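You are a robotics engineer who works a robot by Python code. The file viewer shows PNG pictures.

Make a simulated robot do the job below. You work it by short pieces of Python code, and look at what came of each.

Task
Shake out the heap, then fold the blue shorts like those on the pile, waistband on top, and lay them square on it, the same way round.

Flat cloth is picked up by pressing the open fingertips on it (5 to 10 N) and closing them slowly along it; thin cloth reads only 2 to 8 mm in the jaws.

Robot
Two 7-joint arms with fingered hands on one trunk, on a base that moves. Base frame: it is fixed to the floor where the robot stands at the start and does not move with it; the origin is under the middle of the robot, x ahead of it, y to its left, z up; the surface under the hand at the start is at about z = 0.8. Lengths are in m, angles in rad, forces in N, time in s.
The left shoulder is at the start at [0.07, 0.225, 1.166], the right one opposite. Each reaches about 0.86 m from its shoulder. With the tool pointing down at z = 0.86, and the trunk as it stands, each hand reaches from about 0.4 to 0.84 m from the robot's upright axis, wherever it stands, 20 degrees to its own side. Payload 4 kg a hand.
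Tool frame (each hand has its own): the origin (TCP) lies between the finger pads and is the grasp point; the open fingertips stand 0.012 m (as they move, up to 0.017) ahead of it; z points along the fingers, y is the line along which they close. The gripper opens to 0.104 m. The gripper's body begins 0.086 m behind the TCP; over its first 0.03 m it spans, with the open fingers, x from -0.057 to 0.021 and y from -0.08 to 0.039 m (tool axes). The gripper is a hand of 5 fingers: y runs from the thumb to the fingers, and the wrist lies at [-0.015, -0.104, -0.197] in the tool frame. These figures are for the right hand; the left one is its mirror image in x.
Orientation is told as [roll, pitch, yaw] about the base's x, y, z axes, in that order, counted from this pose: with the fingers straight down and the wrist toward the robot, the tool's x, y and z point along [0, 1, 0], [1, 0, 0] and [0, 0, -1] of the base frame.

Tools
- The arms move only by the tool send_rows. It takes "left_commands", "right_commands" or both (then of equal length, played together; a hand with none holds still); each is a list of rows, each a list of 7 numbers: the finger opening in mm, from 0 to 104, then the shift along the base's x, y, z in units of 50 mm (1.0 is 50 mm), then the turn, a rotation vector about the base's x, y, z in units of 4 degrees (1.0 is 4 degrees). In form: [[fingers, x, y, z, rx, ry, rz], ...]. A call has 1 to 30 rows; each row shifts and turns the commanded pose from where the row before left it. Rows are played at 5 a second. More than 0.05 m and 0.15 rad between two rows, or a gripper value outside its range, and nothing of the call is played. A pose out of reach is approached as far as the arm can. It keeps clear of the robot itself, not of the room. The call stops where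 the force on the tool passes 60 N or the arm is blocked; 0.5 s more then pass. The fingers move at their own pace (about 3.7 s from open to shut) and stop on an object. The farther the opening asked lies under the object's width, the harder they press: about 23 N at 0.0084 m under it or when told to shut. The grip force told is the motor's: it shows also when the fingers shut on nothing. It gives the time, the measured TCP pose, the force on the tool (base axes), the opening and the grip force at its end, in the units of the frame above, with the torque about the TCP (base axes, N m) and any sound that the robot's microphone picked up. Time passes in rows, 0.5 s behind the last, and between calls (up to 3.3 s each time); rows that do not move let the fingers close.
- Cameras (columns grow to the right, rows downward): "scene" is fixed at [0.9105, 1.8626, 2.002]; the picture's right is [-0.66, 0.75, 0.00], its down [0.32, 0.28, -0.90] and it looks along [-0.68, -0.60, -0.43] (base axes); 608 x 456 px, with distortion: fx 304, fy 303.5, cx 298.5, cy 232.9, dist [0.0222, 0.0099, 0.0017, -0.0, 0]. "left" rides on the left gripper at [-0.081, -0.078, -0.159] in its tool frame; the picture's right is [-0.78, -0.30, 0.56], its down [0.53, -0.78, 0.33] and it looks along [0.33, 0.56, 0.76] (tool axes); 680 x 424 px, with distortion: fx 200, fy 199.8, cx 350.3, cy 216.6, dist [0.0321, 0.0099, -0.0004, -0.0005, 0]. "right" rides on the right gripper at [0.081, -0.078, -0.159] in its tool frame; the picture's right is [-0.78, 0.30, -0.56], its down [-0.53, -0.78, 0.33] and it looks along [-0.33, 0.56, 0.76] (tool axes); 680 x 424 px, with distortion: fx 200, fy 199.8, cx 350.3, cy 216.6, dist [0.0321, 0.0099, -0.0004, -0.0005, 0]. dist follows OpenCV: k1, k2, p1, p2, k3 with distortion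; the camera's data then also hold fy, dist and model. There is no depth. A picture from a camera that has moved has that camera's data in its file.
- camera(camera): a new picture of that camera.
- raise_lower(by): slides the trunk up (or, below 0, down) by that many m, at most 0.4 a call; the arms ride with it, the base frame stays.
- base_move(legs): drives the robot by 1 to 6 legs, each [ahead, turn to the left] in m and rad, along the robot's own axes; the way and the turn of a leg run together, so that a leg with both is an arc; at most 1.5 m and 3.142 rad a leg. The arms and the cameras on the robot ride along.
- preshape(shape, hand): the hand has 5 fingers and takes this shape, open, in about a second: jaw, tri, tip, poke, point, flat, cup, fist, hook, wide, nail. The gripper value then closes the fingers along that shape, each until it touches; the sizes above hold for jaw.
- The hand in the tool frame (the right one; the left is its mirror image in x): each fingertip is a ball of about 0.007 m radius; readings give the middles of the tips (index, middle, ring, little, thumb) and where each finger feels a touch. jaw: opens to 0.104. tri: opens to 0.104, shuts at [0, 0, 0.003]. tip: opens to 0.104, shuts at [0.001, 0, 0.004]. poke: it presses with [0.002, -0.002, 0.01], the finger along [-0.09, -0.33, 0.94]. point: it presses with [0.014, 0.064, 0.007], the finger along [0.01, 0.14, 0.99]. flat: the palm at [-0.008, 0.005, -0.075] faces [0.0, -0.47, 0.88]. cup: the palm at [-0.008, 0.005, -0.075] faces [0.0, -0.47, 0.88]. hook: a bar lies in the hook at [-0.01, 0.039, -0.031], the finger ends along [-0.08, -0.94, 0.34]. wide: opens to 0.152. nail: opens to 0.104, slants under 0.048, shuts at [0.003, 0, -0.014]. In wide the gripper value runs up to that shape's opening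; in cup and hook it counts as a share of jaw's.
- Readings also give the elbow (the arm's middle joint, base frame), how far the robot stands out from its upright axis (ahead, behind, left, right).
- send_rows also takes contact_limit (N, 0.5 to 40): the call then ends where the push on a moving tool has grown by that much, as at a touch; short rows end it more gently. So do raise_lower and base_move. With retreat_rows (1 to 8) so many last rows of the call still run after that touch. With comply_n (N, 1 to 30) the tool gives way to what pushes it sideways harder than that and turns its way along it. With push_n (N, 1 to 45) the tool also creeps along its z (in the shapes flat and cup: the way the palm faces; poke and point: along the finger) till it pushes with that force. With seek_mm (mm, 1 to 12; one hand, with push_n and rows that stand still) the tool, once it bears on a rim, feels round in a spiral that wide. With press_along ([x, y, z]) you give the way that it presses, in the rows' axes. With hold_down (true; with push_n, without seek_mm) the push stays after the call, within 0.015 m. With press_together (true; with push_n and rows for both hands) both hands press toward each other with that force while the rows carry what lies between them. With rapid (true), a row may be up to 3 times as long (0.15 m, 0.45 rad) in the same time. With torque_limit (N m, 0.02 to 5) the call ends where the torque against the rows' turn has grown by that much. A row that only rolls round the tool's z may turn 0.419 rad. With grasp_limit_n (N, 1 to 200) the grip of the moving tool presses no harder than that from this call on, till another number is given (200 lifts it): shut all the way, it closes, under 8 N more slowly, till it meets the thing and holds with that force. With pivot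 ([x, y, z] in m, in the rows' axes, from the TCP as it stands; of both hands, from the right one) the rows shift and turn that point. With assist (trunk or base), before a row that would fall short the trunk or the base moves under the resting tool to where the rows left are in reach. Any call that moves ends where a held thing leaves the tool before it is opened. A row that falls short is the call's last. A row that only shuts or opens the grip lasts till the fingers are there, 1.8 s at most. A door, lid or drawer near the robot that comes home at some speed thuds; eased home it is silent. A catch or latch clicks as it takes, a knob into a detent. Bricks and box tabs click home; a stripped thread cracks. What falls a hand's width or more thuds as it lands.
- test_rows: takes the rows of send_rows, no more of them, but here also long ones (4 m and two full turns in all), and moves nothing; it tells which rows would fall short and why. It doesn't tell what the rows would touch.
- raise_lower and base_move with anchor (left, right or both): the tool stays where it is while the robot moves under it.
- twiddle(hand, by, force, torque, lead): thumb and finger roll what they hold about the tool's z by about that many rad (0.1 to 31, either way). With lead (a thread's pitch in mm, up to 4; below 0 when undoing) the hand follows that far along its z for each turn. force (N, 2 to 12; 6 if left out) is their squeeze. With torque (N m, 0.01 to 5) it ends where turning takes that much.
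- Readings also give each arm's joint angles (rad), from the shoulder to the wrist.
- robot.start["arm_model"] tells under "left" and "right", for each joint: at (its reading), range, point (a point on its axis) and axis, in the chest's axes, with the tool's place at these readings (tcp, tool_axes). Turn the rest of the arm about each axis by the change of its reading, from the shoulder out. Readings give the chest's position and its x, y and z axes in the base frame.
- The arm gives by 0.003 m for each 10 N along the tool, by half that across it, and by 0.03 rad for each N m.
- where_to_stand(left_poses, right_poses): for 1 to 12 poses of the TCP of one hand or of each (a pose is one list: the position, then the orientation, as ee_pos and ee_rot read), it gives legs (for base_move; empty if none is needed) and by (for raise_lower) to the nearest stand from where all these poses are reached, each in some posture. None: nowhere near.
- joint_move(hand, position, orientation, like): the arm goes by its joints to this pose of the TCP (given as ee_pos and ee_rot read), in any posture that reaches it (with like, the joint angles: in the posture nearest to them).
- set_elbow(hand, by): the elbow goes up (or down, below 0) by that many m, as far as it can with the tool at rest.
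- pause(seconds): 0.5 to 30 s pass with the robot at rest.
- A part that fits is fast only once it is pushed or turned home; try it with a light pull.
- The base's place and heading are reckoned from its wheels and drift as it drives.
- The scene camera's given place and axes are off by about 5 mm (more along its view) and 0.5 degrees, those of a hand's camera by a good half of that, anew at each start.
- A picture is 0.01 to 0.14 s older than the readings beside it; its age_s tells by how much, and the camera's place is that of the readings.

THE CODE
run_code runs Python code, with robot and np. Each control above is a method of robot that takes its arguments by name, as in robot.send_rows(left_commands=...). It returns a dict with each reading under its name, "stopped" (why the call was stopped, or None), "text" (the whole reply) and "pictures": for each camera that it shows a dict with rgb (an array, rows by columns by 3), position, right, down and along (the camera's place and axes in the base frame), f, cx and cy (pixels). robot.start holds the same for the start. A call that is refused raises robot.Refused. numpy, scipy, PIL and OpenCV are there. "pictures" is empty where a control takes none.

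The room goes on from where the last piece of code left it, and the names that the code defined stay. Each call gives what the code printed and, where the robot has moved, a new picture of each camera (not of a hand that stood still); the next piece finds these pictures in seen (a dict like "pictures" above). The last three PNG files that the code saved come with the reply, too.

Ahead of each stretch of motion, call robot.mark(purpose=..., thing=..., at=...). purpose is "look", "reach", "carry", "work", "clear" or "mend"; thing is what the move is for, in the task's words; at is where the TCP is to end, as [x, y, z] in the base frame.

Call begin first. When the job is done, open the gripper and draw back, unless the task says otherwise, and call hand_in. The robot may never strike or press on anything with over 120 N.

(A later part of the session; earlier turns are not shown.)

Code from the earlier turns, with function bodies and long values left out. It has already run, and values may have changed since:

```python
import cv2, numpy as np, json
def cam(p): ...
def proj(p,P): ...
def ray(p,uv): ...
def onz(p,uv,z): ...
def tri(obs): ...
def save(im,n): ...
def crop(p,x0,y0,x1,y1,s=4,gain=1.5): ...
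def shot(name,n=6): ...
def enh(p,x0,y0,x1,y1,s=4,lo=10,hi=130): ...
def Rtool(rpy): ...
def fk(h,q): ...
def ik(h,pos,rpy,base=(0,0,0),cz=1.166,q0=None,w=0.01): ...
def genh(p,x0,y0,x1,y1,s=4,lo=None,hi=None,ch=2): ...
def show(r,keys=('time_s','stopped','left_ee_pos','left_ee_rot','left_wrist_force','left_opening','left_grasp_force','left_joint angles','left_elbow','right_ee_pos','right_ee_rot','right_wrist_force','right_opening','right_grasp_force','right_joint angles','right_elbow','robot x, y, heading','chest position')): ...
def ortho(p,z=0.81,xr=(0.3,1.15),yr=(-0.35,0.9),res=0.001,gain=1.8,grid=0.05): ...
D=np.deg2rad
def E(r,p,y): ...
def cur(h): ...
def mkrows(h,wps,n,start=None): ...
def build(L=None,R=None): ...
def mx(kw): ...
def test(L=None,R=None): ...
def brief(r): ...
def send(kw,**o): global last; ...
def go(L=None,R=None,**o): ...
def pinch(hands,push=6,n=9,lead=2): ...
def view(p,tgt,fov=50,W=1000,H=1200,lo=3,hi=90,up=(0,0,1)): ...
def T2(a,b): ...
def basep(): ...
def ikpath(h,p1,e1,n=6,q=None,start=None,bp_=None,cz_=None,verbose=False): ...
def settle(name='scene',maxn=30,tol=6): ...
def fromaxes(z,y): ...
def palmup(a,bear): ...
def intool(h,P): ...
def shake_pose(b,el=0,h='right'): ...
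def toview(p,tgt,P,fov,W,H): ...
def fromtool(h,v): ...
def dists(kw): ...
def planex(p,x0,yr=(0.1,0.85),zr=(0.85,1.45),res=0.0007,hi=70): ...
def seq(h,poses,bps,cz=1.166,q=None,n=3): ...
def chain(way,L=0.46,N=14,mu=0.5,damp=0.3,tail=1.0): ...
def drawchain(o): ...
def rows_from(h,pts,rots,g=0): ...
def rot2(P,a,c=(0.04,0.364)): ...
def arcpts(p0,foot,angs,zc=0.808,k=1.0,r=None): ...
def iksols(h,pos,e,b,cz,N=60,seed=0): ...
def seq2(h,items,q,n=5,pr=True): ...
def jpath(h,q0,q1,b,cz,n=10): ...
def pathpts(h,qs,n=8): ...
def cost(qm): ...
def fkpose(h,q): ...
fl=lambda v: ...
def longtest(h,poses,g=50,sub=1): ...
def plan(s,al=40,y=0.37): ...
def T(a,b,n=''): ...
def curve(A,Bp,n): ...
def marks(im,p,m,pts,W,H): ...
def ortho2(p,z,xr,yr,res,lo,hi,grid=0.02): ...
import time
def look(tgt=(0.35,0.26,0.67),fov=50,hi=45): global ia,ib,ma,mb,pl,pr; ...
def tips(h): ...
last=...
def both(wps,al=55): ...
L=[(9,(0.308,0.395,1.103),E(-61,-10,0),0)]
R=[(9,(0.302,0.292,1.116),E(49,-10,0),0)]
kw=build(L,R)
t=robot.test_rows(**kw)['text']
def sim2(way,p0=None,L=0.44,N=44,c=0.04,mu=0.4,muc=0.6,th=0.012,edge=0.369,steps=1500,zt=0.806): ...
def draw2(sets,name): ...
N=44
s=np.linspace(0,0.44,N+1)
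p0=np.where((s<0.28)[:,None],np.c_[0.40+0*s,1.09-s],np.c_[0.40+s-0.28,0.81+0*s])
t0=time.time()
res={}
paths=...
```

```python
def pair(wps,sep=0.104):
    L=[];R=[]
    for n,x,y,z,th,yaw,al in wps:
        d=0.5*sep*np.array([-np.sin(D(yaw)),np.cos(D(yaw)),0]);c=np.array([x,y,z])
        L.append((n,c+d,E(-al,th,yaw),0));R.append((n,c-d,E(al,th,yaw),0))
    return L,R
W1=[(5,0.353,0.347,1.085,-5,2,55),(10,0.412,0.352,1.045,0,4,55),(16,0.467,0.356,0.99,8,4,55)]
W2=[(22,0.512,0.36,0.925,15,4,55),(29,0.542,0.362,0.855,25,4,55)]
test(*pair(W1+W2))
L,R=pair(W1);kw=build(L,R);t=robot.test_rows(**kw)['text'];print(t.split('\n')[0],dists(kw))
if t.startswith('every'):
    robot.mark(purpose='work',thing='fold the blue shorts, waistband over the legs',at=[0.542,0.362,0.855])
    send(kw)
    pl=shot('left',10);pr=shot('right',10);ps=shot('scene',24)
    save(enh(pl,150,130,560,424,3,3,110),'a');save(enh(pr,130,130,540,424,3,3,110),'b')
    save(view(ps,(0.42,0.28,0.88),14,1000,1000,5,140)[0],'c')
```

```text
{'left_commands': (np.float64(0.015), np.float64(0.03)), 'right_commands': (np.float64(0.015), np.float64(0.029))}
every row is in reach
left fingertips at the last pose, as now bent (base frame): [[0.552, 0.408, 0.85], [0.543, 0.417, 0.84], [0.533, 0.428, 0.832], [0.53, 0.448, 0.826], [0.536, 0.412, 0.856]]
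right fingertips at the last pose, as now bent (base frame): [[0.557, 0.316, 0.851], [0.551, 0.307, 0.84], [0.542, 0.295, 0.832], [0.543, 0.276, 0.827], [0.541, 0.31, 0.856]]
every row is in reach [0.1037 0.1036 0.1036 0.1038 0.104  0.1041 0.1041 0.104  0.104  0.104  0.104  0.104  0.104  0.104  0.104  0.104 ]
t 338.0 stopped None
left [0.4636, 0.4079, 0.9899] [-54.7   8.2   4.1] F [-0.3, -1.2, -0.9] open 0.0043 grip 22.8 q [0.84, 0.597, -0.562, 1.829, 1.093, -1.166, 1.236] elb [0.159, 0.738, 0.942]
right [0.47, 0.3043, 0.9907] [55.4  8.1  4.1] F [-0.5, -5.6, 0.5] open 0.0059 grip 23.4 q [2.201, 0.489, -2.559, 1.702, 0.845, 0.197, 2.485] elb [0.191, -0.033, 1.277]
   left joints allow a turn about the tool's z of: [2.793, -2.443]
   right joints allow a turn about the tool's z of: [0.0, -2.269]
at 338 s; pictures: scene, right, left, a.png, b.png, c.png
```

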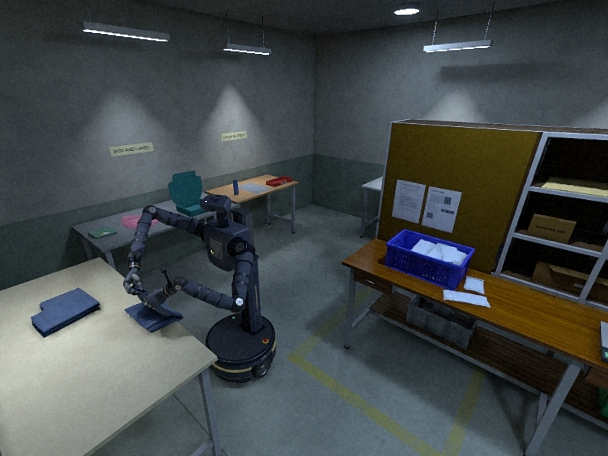

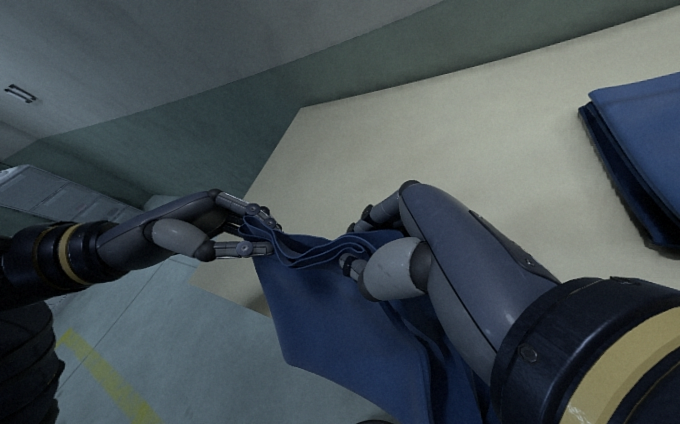

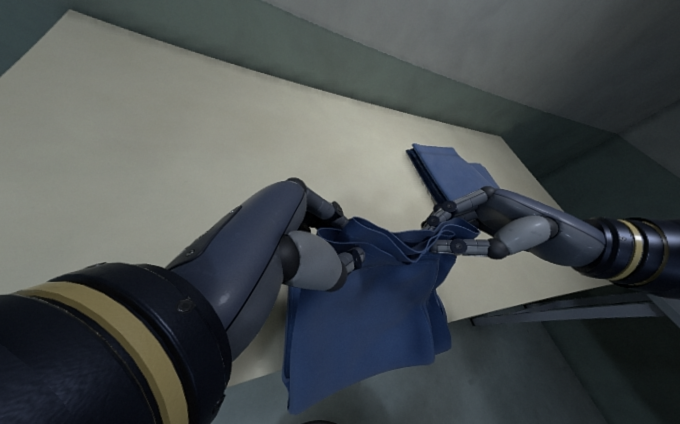

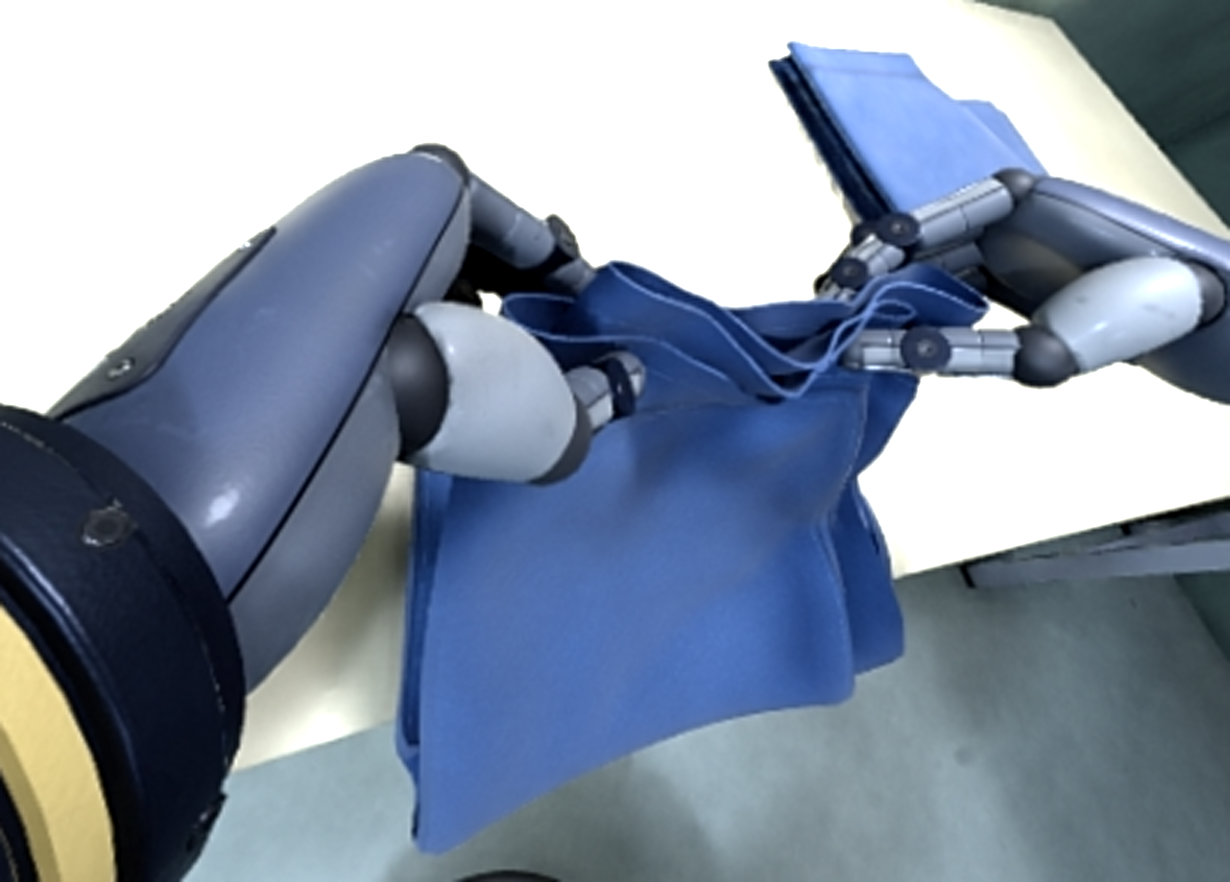

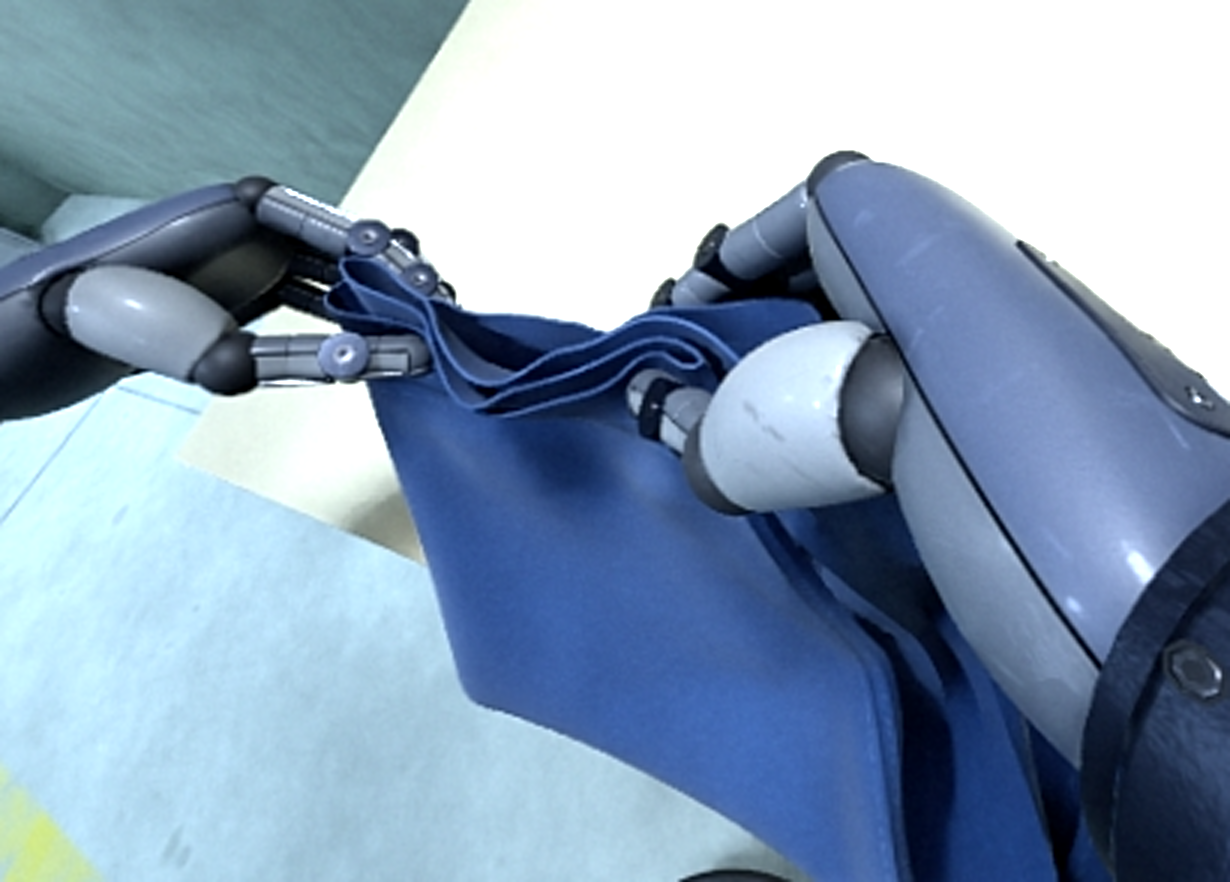

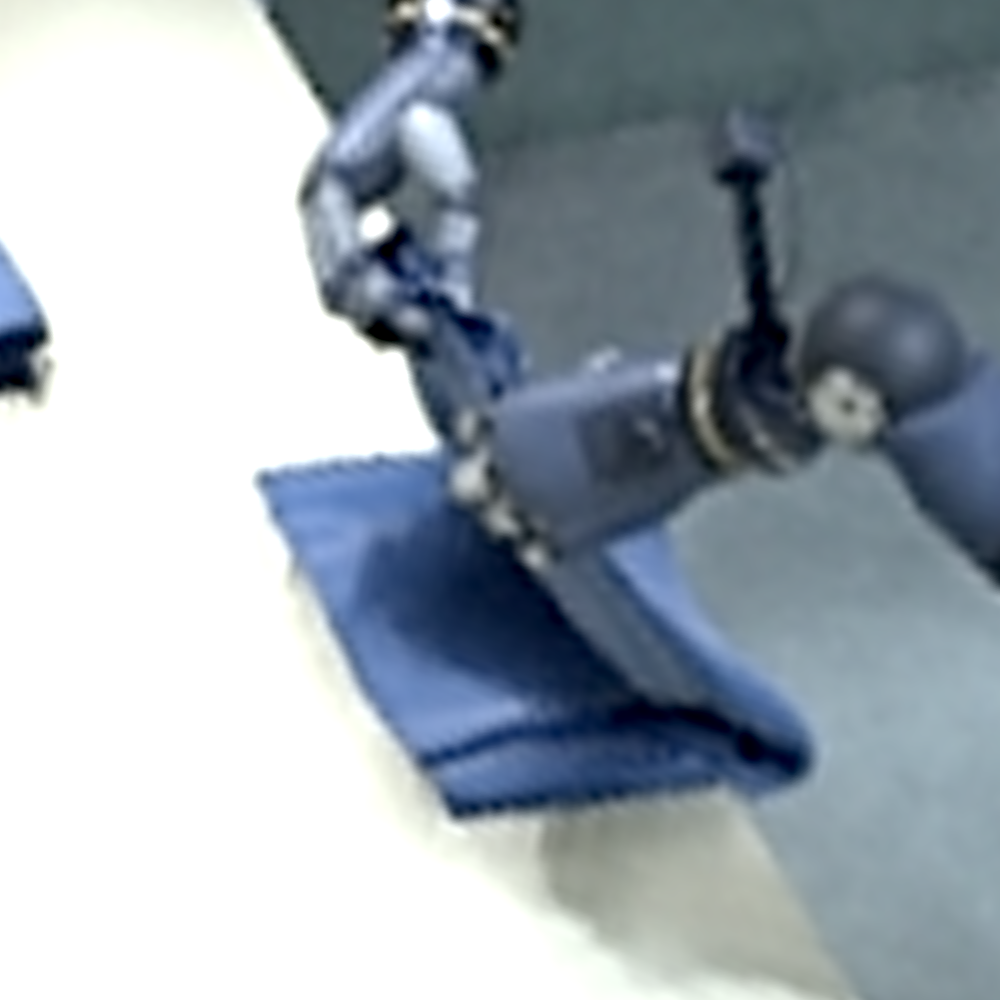

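```python
save(np.hstack([ortho(pl,0.82,(0.26,0.62),(0.08,0.5),0.0006,1.8,0.05),ortho(pr,0.82,(0.26,0.62),(0.08,0.5),0.0006,1.8,0.05)]),'b')
save(ortho(ps,0.808,(0.26,0.66),(-0.02,0.52),0.0005,1.2,0.05),'a')
print(tri([(pl,(150+425/3,130+850/3)),(pr,(130+475/3,130+703/3))]))
```

```text
(array([0.3246, 0.445 , 0.7997]), [np.float64(0.004261828506072421), np.float64(0.004261828506072412)])
at 338 s; pictures: b.png, a.png
```

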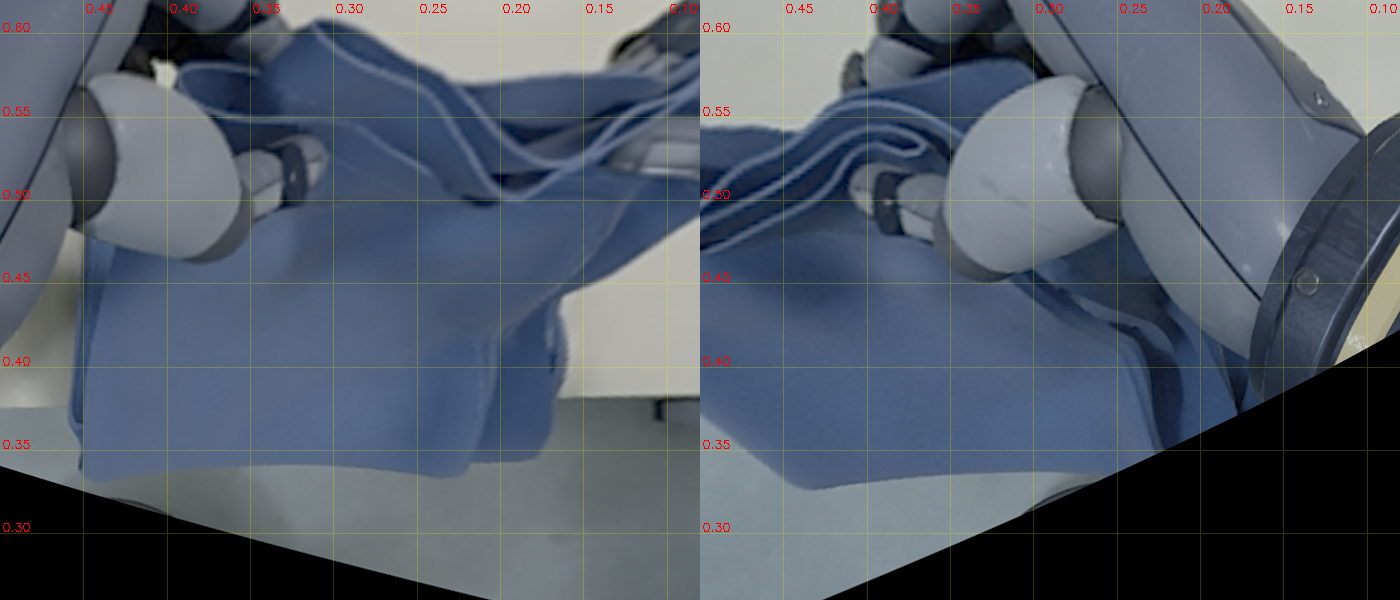

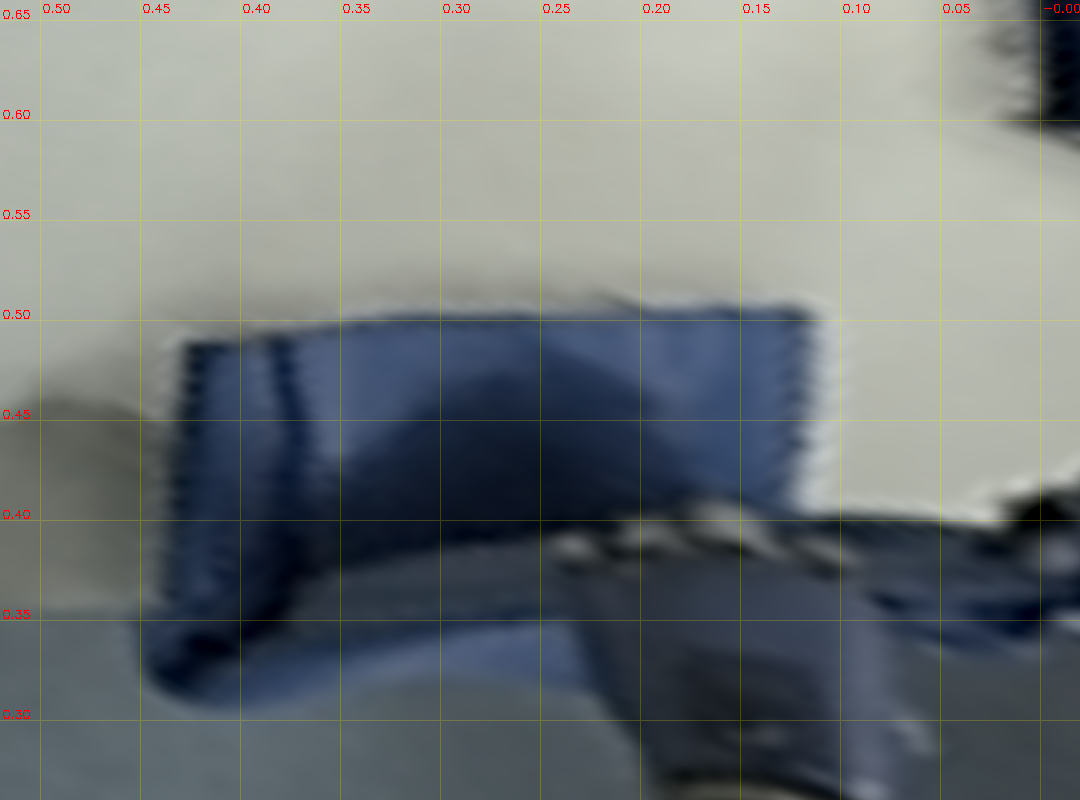

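```python
W2=[(6,0.513,0.361,0.925,15,2,55),(13,0.546,0.363,0.857,25,1.5,55)]
L,R=pair(W2);kw=build(L,R);t=robot.test_rows(**kw)['text'];print(t)
if t.startswith('every'):
    robot.mark(purpose='work',thing='fold the blue shorts, waistband over the legs',at=[0.546,0.363,0.857])
    send(kw)
    pl=shot('left',10);pr=shot('right',10);ps=shot('scene',24)
    save(np.hstack([ortho(pl,0.825,(0.26,0.66),(0.08,0.5),0.0006,1.8,0.05),ortho(pr,0.825,(0.26,0.66),(0.08,0.5),0.0006,1.8,0.05)]),'b')
    save(np.vstack([enh(pl,150,130,560,424,2,3,110),enh(pr,130,130,540,424,2,3,110)]),'a')
    save(view(ps,(0.45,0.28,0.84),12,1200,900,5,140)[0],'c')
```

```text
right hand would fall short: row 12 (row 12: joint 3, 7 at its end (1 is at the shoulder); short by 0.008 m and 0.035 rad; another posture of the arm reaches the last pose; with assist the robot looks for a place from which the rows are in reach)
left fingertips at the last pose, as now bent (base frame): [[0.558, 0.408, 0.852], [0.55, 0.418, 0.842], [0.54, 0.429, 0.834], [0.538, 0.449, 0.828], [0.542, 0.413, 0.858]]
right fingertips at the last pose, as now bent (base frame): [[0.559, 0.317, 0.852], [0.553, 0.307, 0.841], [0.544, 0.296, 0.834], [0.544, 0.277, 0.829], [0.544, 0.311, 0.857]]
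at 338 s; pictures: scene
```

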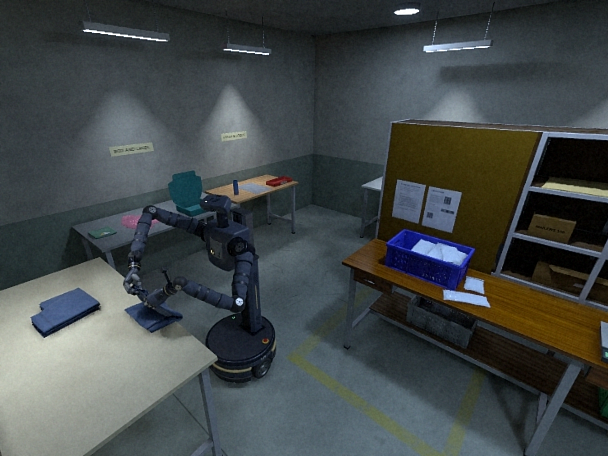

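```python
for th,al,yw in ((25,55,1.5),(20,55,1.5),(15,55,1.5),(25,50,1.5),(20,50,1.5),(25,60,1.5),(25,55,8),(20,48,6)):
    e=E(al,th,yw)
    R=[(6,(0.515,0.309,0.925),E((55+al)/2,(8+th)/2,(4+yw)/2),0),(13,(0.547,0.311,0.857),e,0),(15,None,None,40),(21,(0.602,0.296,0.86),e,44),(27,(0.58,0.22,0.94),E(45,0,0),60)]
    print(th,al,yw,robot.test_rows(**build(None,R))['text'].split('\n')[0][:170])
```

```text
25 55 1.5 right hand would fall short: row 12, 17, 19 (row 12: joint 3, 7 at its end (1 is at the shoulder); short by 0.008 m and 0.035 rad; another posture of the arm reaches the 
20 55 1.5 right hand would fall short: row 19 (row 19: joint 3, 7 at its end (1 is at the shoulder); short by 0.013 m and 0.017 rad; another posture of the arm reaches the last pos
15 55 1.5 every row is in reach
25 50 1.5 right hand would fall short: row 9, 12, 17, 20 (row 9: joint 3, 7 at its end (1 is at the shoulder); short by 0.012 m and 0.035 rad; another posture of the arm reaches th
20 50 1.5 right hand would fall short: row 13, 18, 21 (row 13: joint 3, 7 at its end (1 is at the shoulder); short by 0.006 m and 0.035 rad; another posture of the arm reaches the 
25 60 1.5 right hand would fall short: row 17, 19, 21 (row 17: joint 3, 7 at its end (1 is at the shoulder); short by 0.011 m and 0.017 rad; another posture of the arm reaches the 
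25 55 8 right hand would fall short: row 12, 17, 19 (row 12: joint 3, 7 at its end (1 is at the shoulder); short by 0.008 m and 0.035 rad; another posture of the arm reaches the 
20 48 6 right hand would fall short: row 12, 18, 21 (row 12: joint 3, 7 at its end (1 is at the shoulder); short by 0.008 m and 0.035 rad; another posture of the arm reaches the
at 338 s; pictures: scene
```

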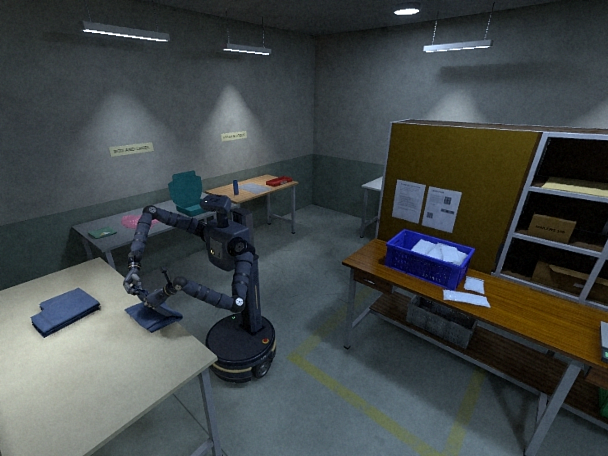

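```python
b,cz=basep();q=np.array(last['right_joint angles']);p,e=cur('right')
for k in range(14):
    q0=q.copy();q0[2]+=0.18;q0[0]-=0.1
    q,er=ik('right',p,e.as_euler('xyz'),b,cz,q0,w=0.02);print(np.round(q,2),round(er,4),np.round(fk('right',q)[2][3]+[b[0],b[1],cz],2))
```

```text
[ 2.18  0.51 -2.52  1.7   0.68  0.17  2.62] 0.0 [ 0.19 -0.04  1.27]
[ 2.18  0.52 -2.51  1.7   0.65  0.17  2.65] 0.0 [ 0.19 -0.04  1.27]
[ 2.17  0.52 -2.5   1.7   0.63  0.17  2.67] 0.0 [ 0.19 -0.04  1.27]
[ 2.17  0.52 -2.5   1.7   0.6   0.16  2.69] 0.0 [ 0.19 -0.04  1.27]
[ 2.17  0.53 -2.49  1.7   0.57  0.16  2.72] 0.0 [ 0.19 -0.04  1.27]
[ 2.16  0.53 -2.49  1.7   0.55  0.16  2.74] 0.0 [ 0.19 -0.05  1.26]
[ 2.16  0.53 -2.48  1.7   0.52  0.16  2.76] 0.0 [ 0.19 -0.05  1.26]
[ 2.16  0.54 -2.48  1.7   0.5   0.16  2.78] 0.0 [ 0.19 -0.05  1.26]
[ 2.16  0.54 -2.47  1.7   0.48  0.15  2.8 ] 0.0 [ 0.19 -0.05  1.26]
[ 2.15  0.54 -2.47  1.7   0.45  0.15  2.82] 0.0 [ 0.19 -0.05  1.26]
[ 2.15  0.54 -2.46  1.7   0.43  0.15  2.84] 0.0 [ 0.19 -0.05  1.26]
[ 2.15  0.55 -2.46  1.7   0.41  0.15  2.86] 0.0 [ 0.19 -0.05  1.26]
[ 2.15  0.55 -2.46  1.7   0.38  0.15  2.88] 0.0 [ 0.19 -0.05  1.26]
[ 2.14  0.55 -2.45  1.7   0.36  0.15  2.9 ] 0.0 [ 0.19 -0.05  1.26]
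at 338 s; pictures: none, as the robot has not moved
```

```python
W2=[(6,0.513,0.361,0.925,11.5,2.5,55),(13,0.546,0.363,0.855,15,1.5,55)]
L,R=pair(W2);kw=build(L,R);t=robot.test_rows(**kw)['text'];print(t)
if t.startswith('every'):
    robot.mark(purpose='work',thing='fold the blue shorts, waistband over the legs',at=[0.546,0.363,0.855])
    send(kw)
    pl=shot('left',10);pr=shot('right',10);ps=shot('scene',24)
    save(np.hstack([ortho(pl,0.825,(0.26,0.66),(0.08,0.5),0.0006,1.8,0.05),ortho(pr,0.825,(0.26,0.66),(0.08,0.5),0.0006,1.8,0.05)]),'b')
    save(np.vstack([enh(pl,150,130,560,424,2,3,110),enh(pr,130,130,540,424,2,3,110)]),'a')
    save(view(ps,(0.45,0.28,0.84),12,1200,900,5,140)[0],'c')
```

```text
every row is in reach
left fingertips at the last pose, as now bent (base frame): [[0.558, 0.408, 0.853], [0.552, 0.418, 0.841], [0.544, 0.429, 0.831], [0.543, 0.449, 0.826], [0.542, 0.413, 0.856]]
right fingertips at the last pose, as now bent (base frame): [[0.56, 0.317, 0.852], [0.556, 0.307, 0.84], [0.548, 0.296, 0.831], [0.549, 0.277, 0.826], [0.544, 0.311, 0.854]]
t 341.3 stopped None
left [0.5446, 0.4152, 0.855] [-55.2  14.9   1.8] F [-2.3, -2.5, -1.6] open 0.0043 grip 22.9 q [0.829, 0.422, -0.611, 1.257, 1.237, -1.009, 0.787] elb [0.177, 0.686, 0.921]
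right [0.5483, 0.3113, 0.8543] [54.7 14.8  1.6] F [1.1, -5.7, 2.3] open 0.0059 grip 23.5 q [1.796, 0.274, -2.58, 1.18, 0.744, 0.37, 2.656] elb [0.258, 0.033, 1.171]
   left joints allow a turn about the tool's z of: [1.222, -1.396]
   right joints allow a turn about the tool's z of: [0.0, -1.047]
at 341 s; pictures: scene, right, left, b.png, a.png, c.png
```

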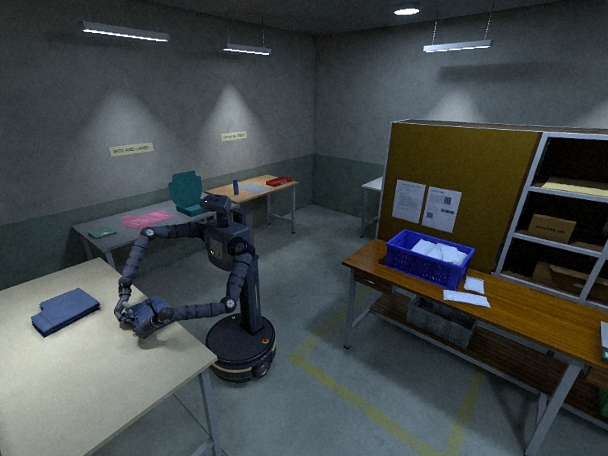

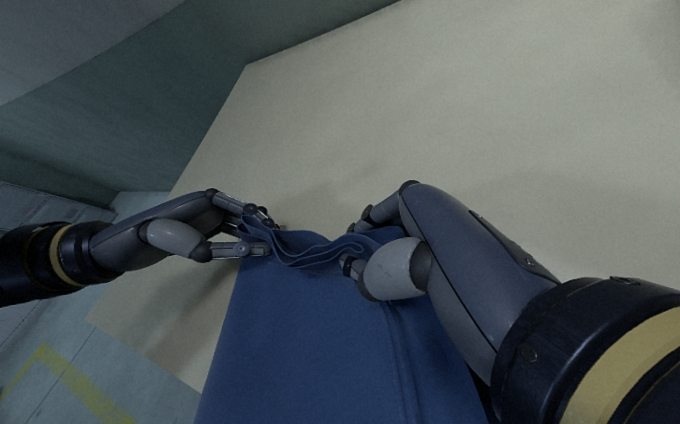

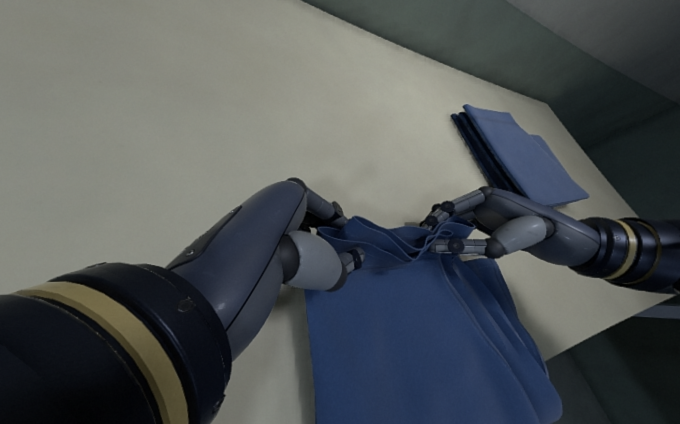

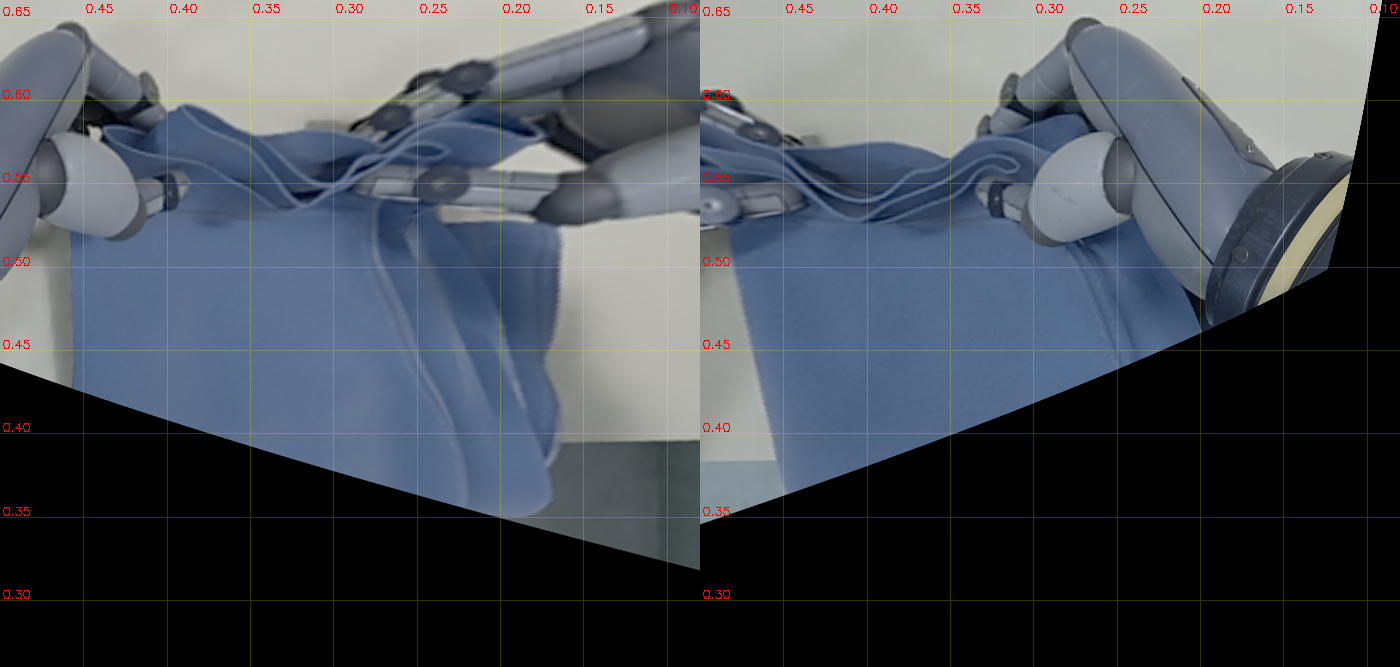

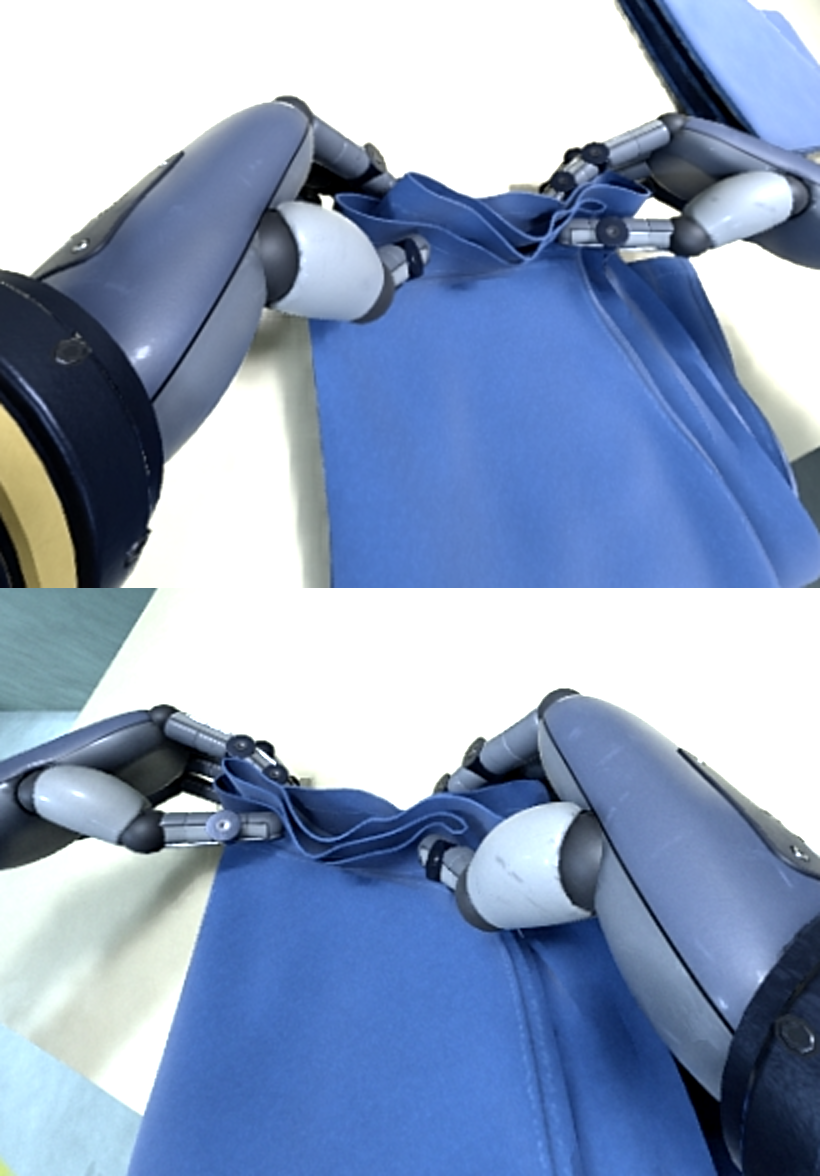

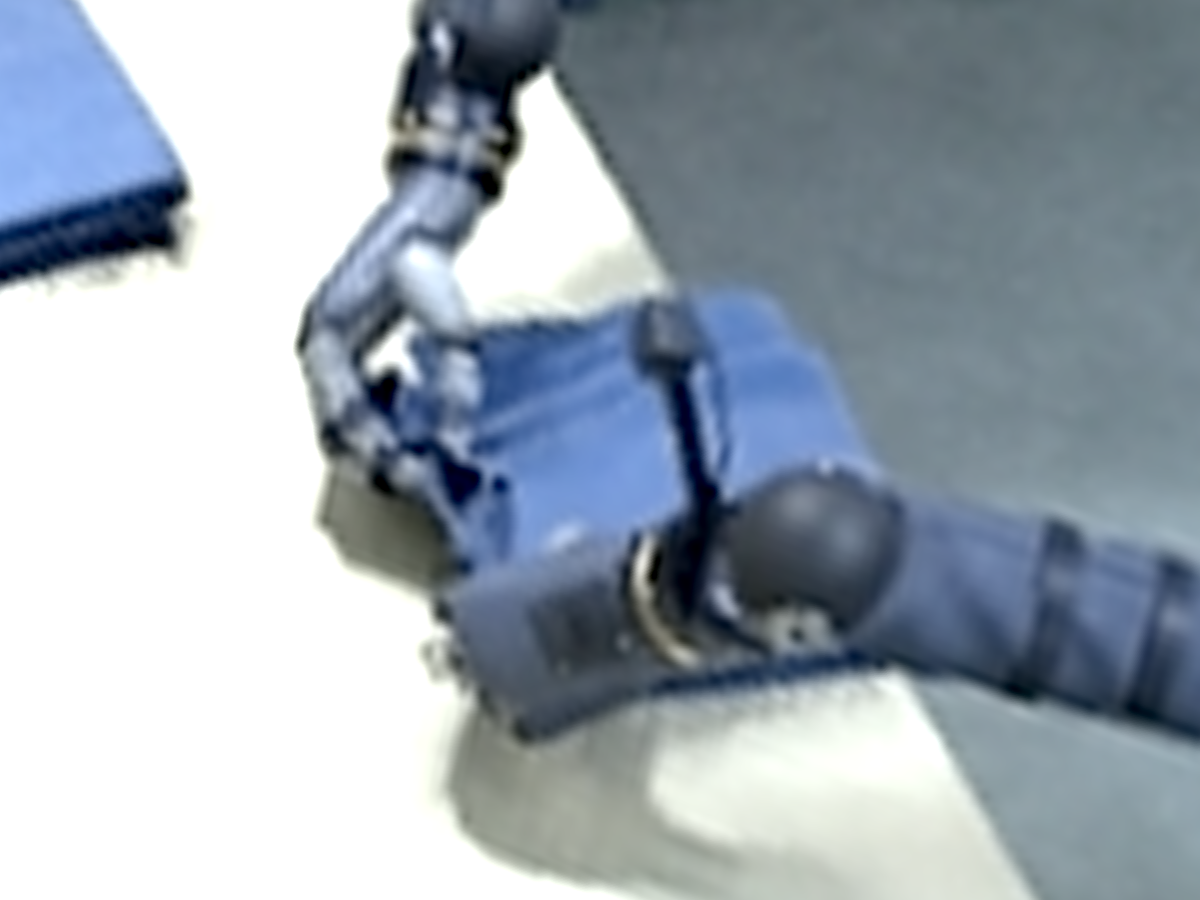

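```python
pL,rL=cur('left');pR,rR=cur('right')
L=[(2,None,None,10),(8,pL+[0.018,0.001,0.002],None,44),(13,pL+[0.045,0.022,0.012],None,56),(21,(0.53,0.52,0.96),E(-45,-8,0),80)]
R=[(2,None,None,10),(8,pR+[0.018,-0.001,0.002],None,44),(13,pR+[0.045,-0.022,0.012],E(55,13,1.5),56),(21,(0.53,0.17,0.96),E(45,-8,0),80)]
kw=build(L,R);t=robot.test_rows(**kw)['text'];print(t)
if t.startswith('every'):
    robot.mark(purpose='clear',thing='folded blue shorts',at=[0.53,0.345,0.96])
    send(kw)
    pl=shot('left',10);pr=shot('right',10);ps=shot('scene',24)
    save(np.hstack([ortho(pl,0.82,(0.26,0.66),(0.08,0.5),0.0006,1.8,0.05),ortho(pr,0.82,(0.26,0.66),(0.08,0.5),0.0006,1.8,0.05)]),'b')
    save(view(ps,(0.55,0.2,0.84),18,1200,900,5,160)[0],'c')
```

```text
every row is in reach
left fingertips at the last pose, as now bent (base frame): [[0.543, 0.513, 0.962], [0.543, 0.525, 0.951], [0.539, 0.538, 0.941], [0.54, 0.558, 0.939], [0.527, 0.518, 0.959]]
right fingertips at the last pose, as now bent (base frame): [[0.542, 0.175, 0.962], [0.542, 0.164, 0.951], [0.538, 0.151, 0.941], [0.54, 0.131, 0.94], [0.526, 0.169, 0.959]]
t 346.4 stopped None
left [0.5302, 0.5194, 0.9597] [-45.1  -7.7  -0.4] F [0.1, 0.4, -0.4] open 0.0809 grip 0.0 q [0.819, 0.7, -0.494, 1.557, 1.271, -0.984, 0.593] elb [0.141, 0.767, 0.952]
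right [0.5296, 0.1697, 0.9605] [45.2 -7.5 -0.1] F [1.1, -2.6, -0.8] open 0.0812 grip 0.1 q [2.068, 0.77, -2.47, 1.585, 0.429, 0.129, 2.395] elb [0.165, -0.109, 1.219]
   left joints allow a turn about the tool's z of: [1.745, -2.443]
   right joints allow a turn about the tool's z of: [0.0, -1.745]
at 346 s; pictures: scene, right, left, b.png, c.png
```

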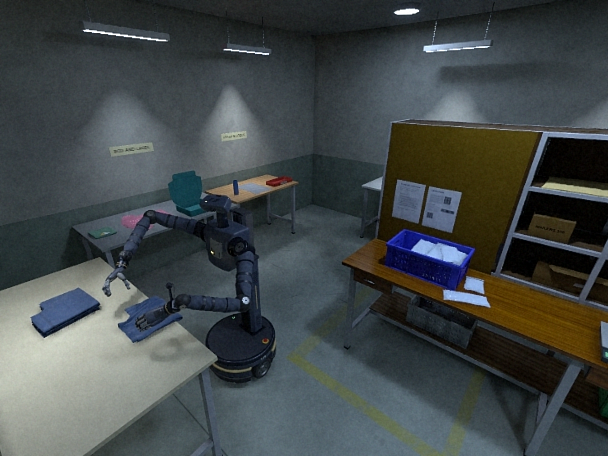

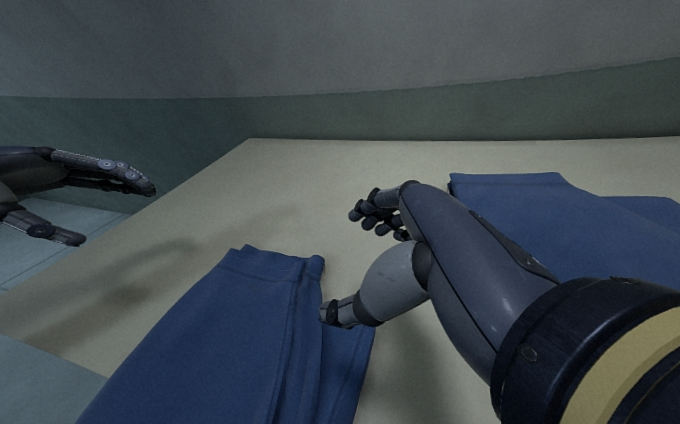

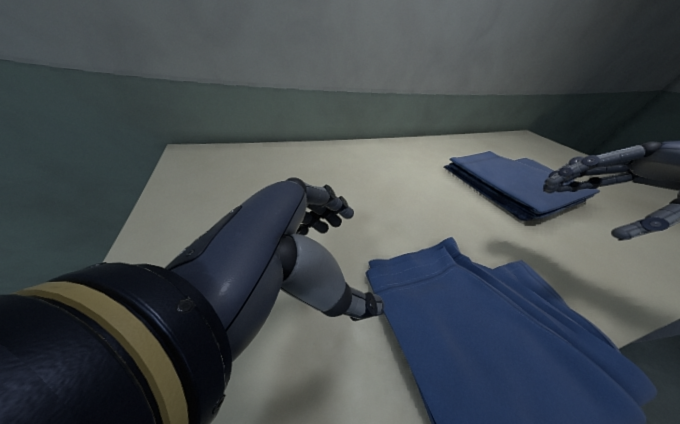

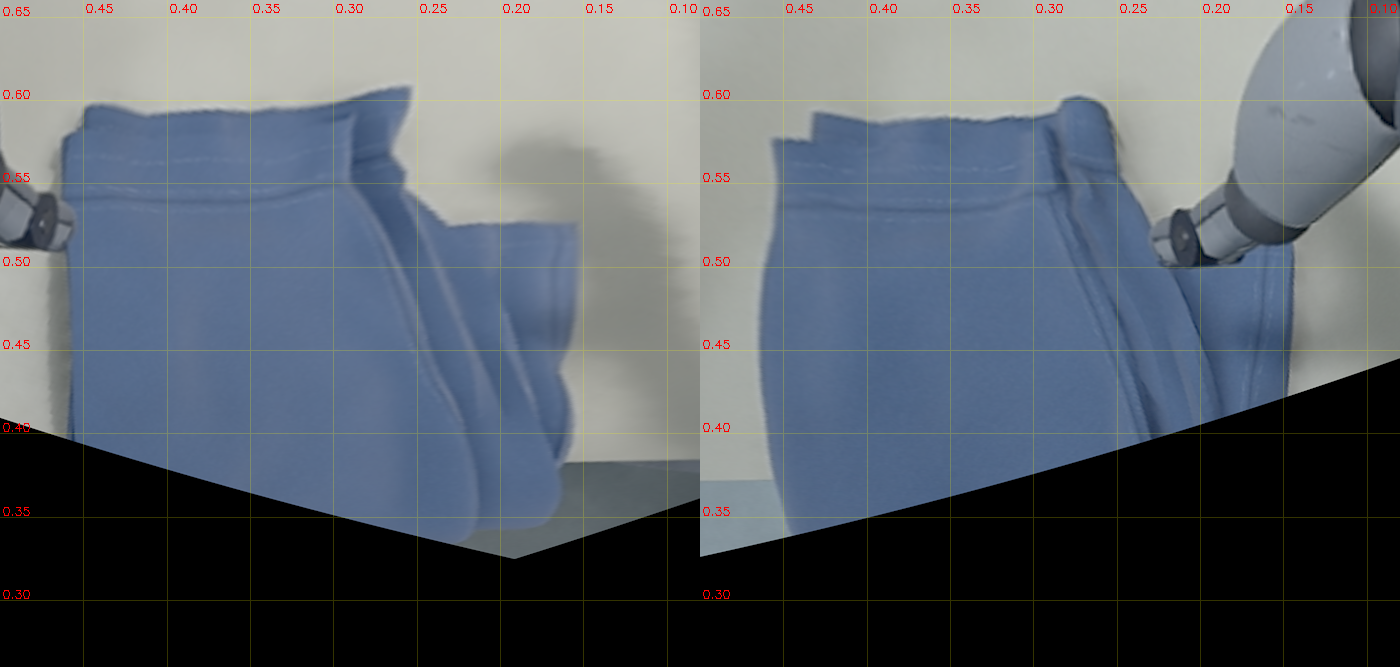

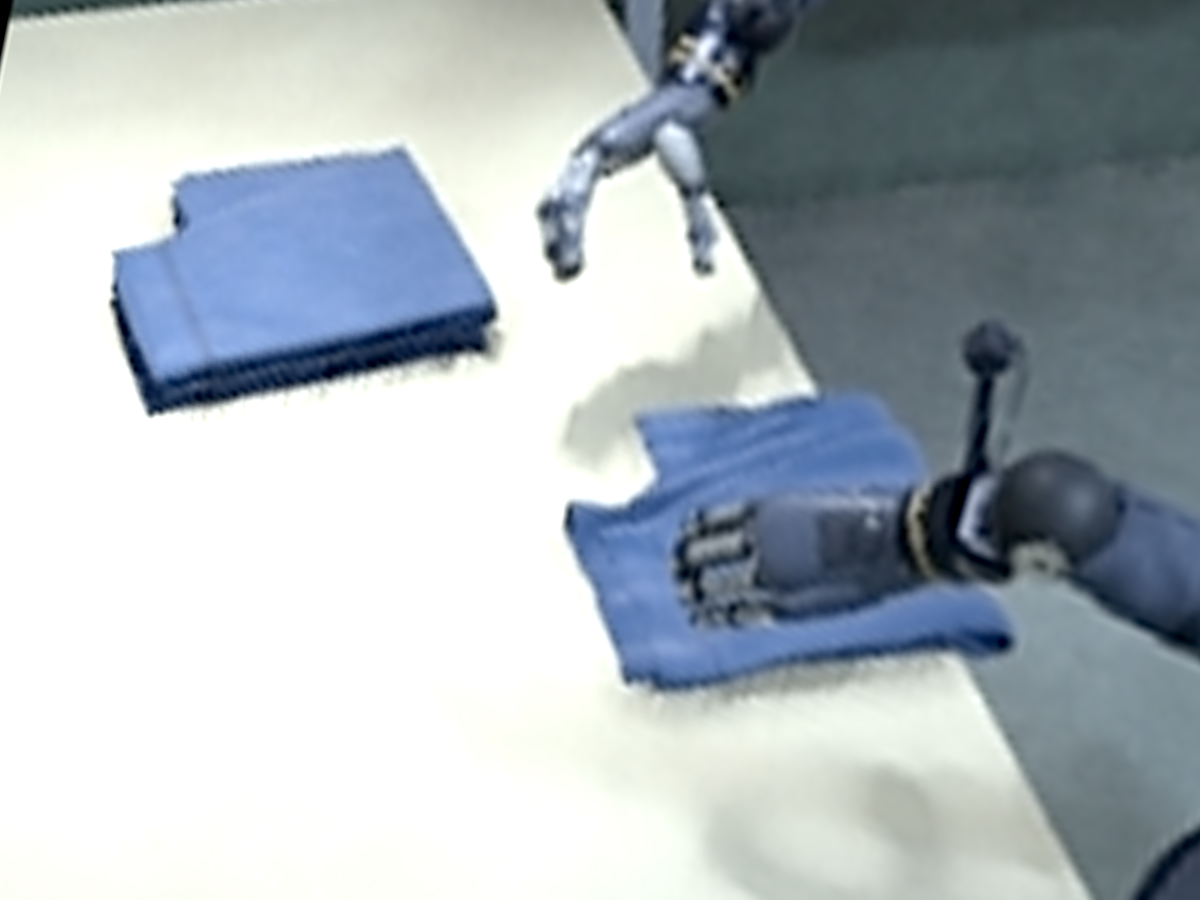

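```python
L=[(10,(0.37,0.46,0.955),E(-36,-42,0),92),(17,(0.275,0.42,0.875),E(-30,-70,0),96),(22,(0.285,0.405,0.813),E(-30,-82,0),96)]
R=[(10,(0.37,0.195,0.955),E(36,-42,0),92),(17,(0.275,0.215,0.875),E(30,-70,0),96),(22,(0.285,0.23,0.813),E(30,-82,0),96)]
kw=build(L,R);print(mx(kw));t=robot.test_rows(**kw)['text'];print(t)
if t.startswith('every'):
    robot.mark(purpose='reach',thing='fold edge of the folded blue shorts',at=[0.358,0.317,0.82])
    send(kw)
    pl=shot('left',14);pr=shot('right',14);print(pl['position'],pr['position'])
    ia,ma=view(pl,(0.35,0.32,0.81),55,1500,900,2,90);ib,mb=view(pr,(0.35,0.30,0.81),55,1500,900,2,90)
    save(ia,'a');save(ib,'b')
    ps=shot('scene',20);save(ortho(ps,0.82,(0.26,0.92),(-0.32,0.52),0.0007,1.2,0.05),'c')
```

```text
{'left_commands': (np.float64(0.021), np.float64(0.071)), 'right_commands': (np.float64(0.02), np.float64(0.071))}
every row is in reach
left fingertips at the last pose, as now bent (base frame): [[0.292, 0.398, 0.86], [0.301, 0.414, 0.858], [0.306, 0.43, 0.858], [0.3, 0.45, 0.859], [0.281, 0.404, 0.765]]
right fingertips at the last pose, as now bent (base frame): [[0.292, 0.237, 0.859], [0.301, 0.221, 0.858], [0.306, 0.205, 0.858], [0.3, 0.186, 0.857], [0.281, 0.231, 0.765]]
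t 351.4 stopped None
left [0.2844, 0.4055, 0.8136] [-30.6 -81.9   1. ] F [-0.3, -1.1, -2.4] open 0.095 grip 0.0 q [-0.44, 0.126, -0.248, 1.836, -0.248, 0.738, 0.372] elb [-0.182, 0.597, 0.812]
right [0.2847, 0.2297, 0.8127] [ 31.  -82.2  -1. ] F [-1.8, -1.9, -1.3] open 0.0964 grip 0.1 q [0.731, 0.819, -1.993, 1.84, -1.768, -1.55, 2.447] elb [0.095, -0.117, 0.933]
   left joints allow a turn about the tool's z of: [1.92, -0.698]
   right joints allow a turn about the tool's z of: [3.665, -1.92]
[0.0964 0.4135 0.7608] [0.0967 0.2205 0.7592]
at 351 s; pictures: scene, right, left, a.png, b.png, c.png
```

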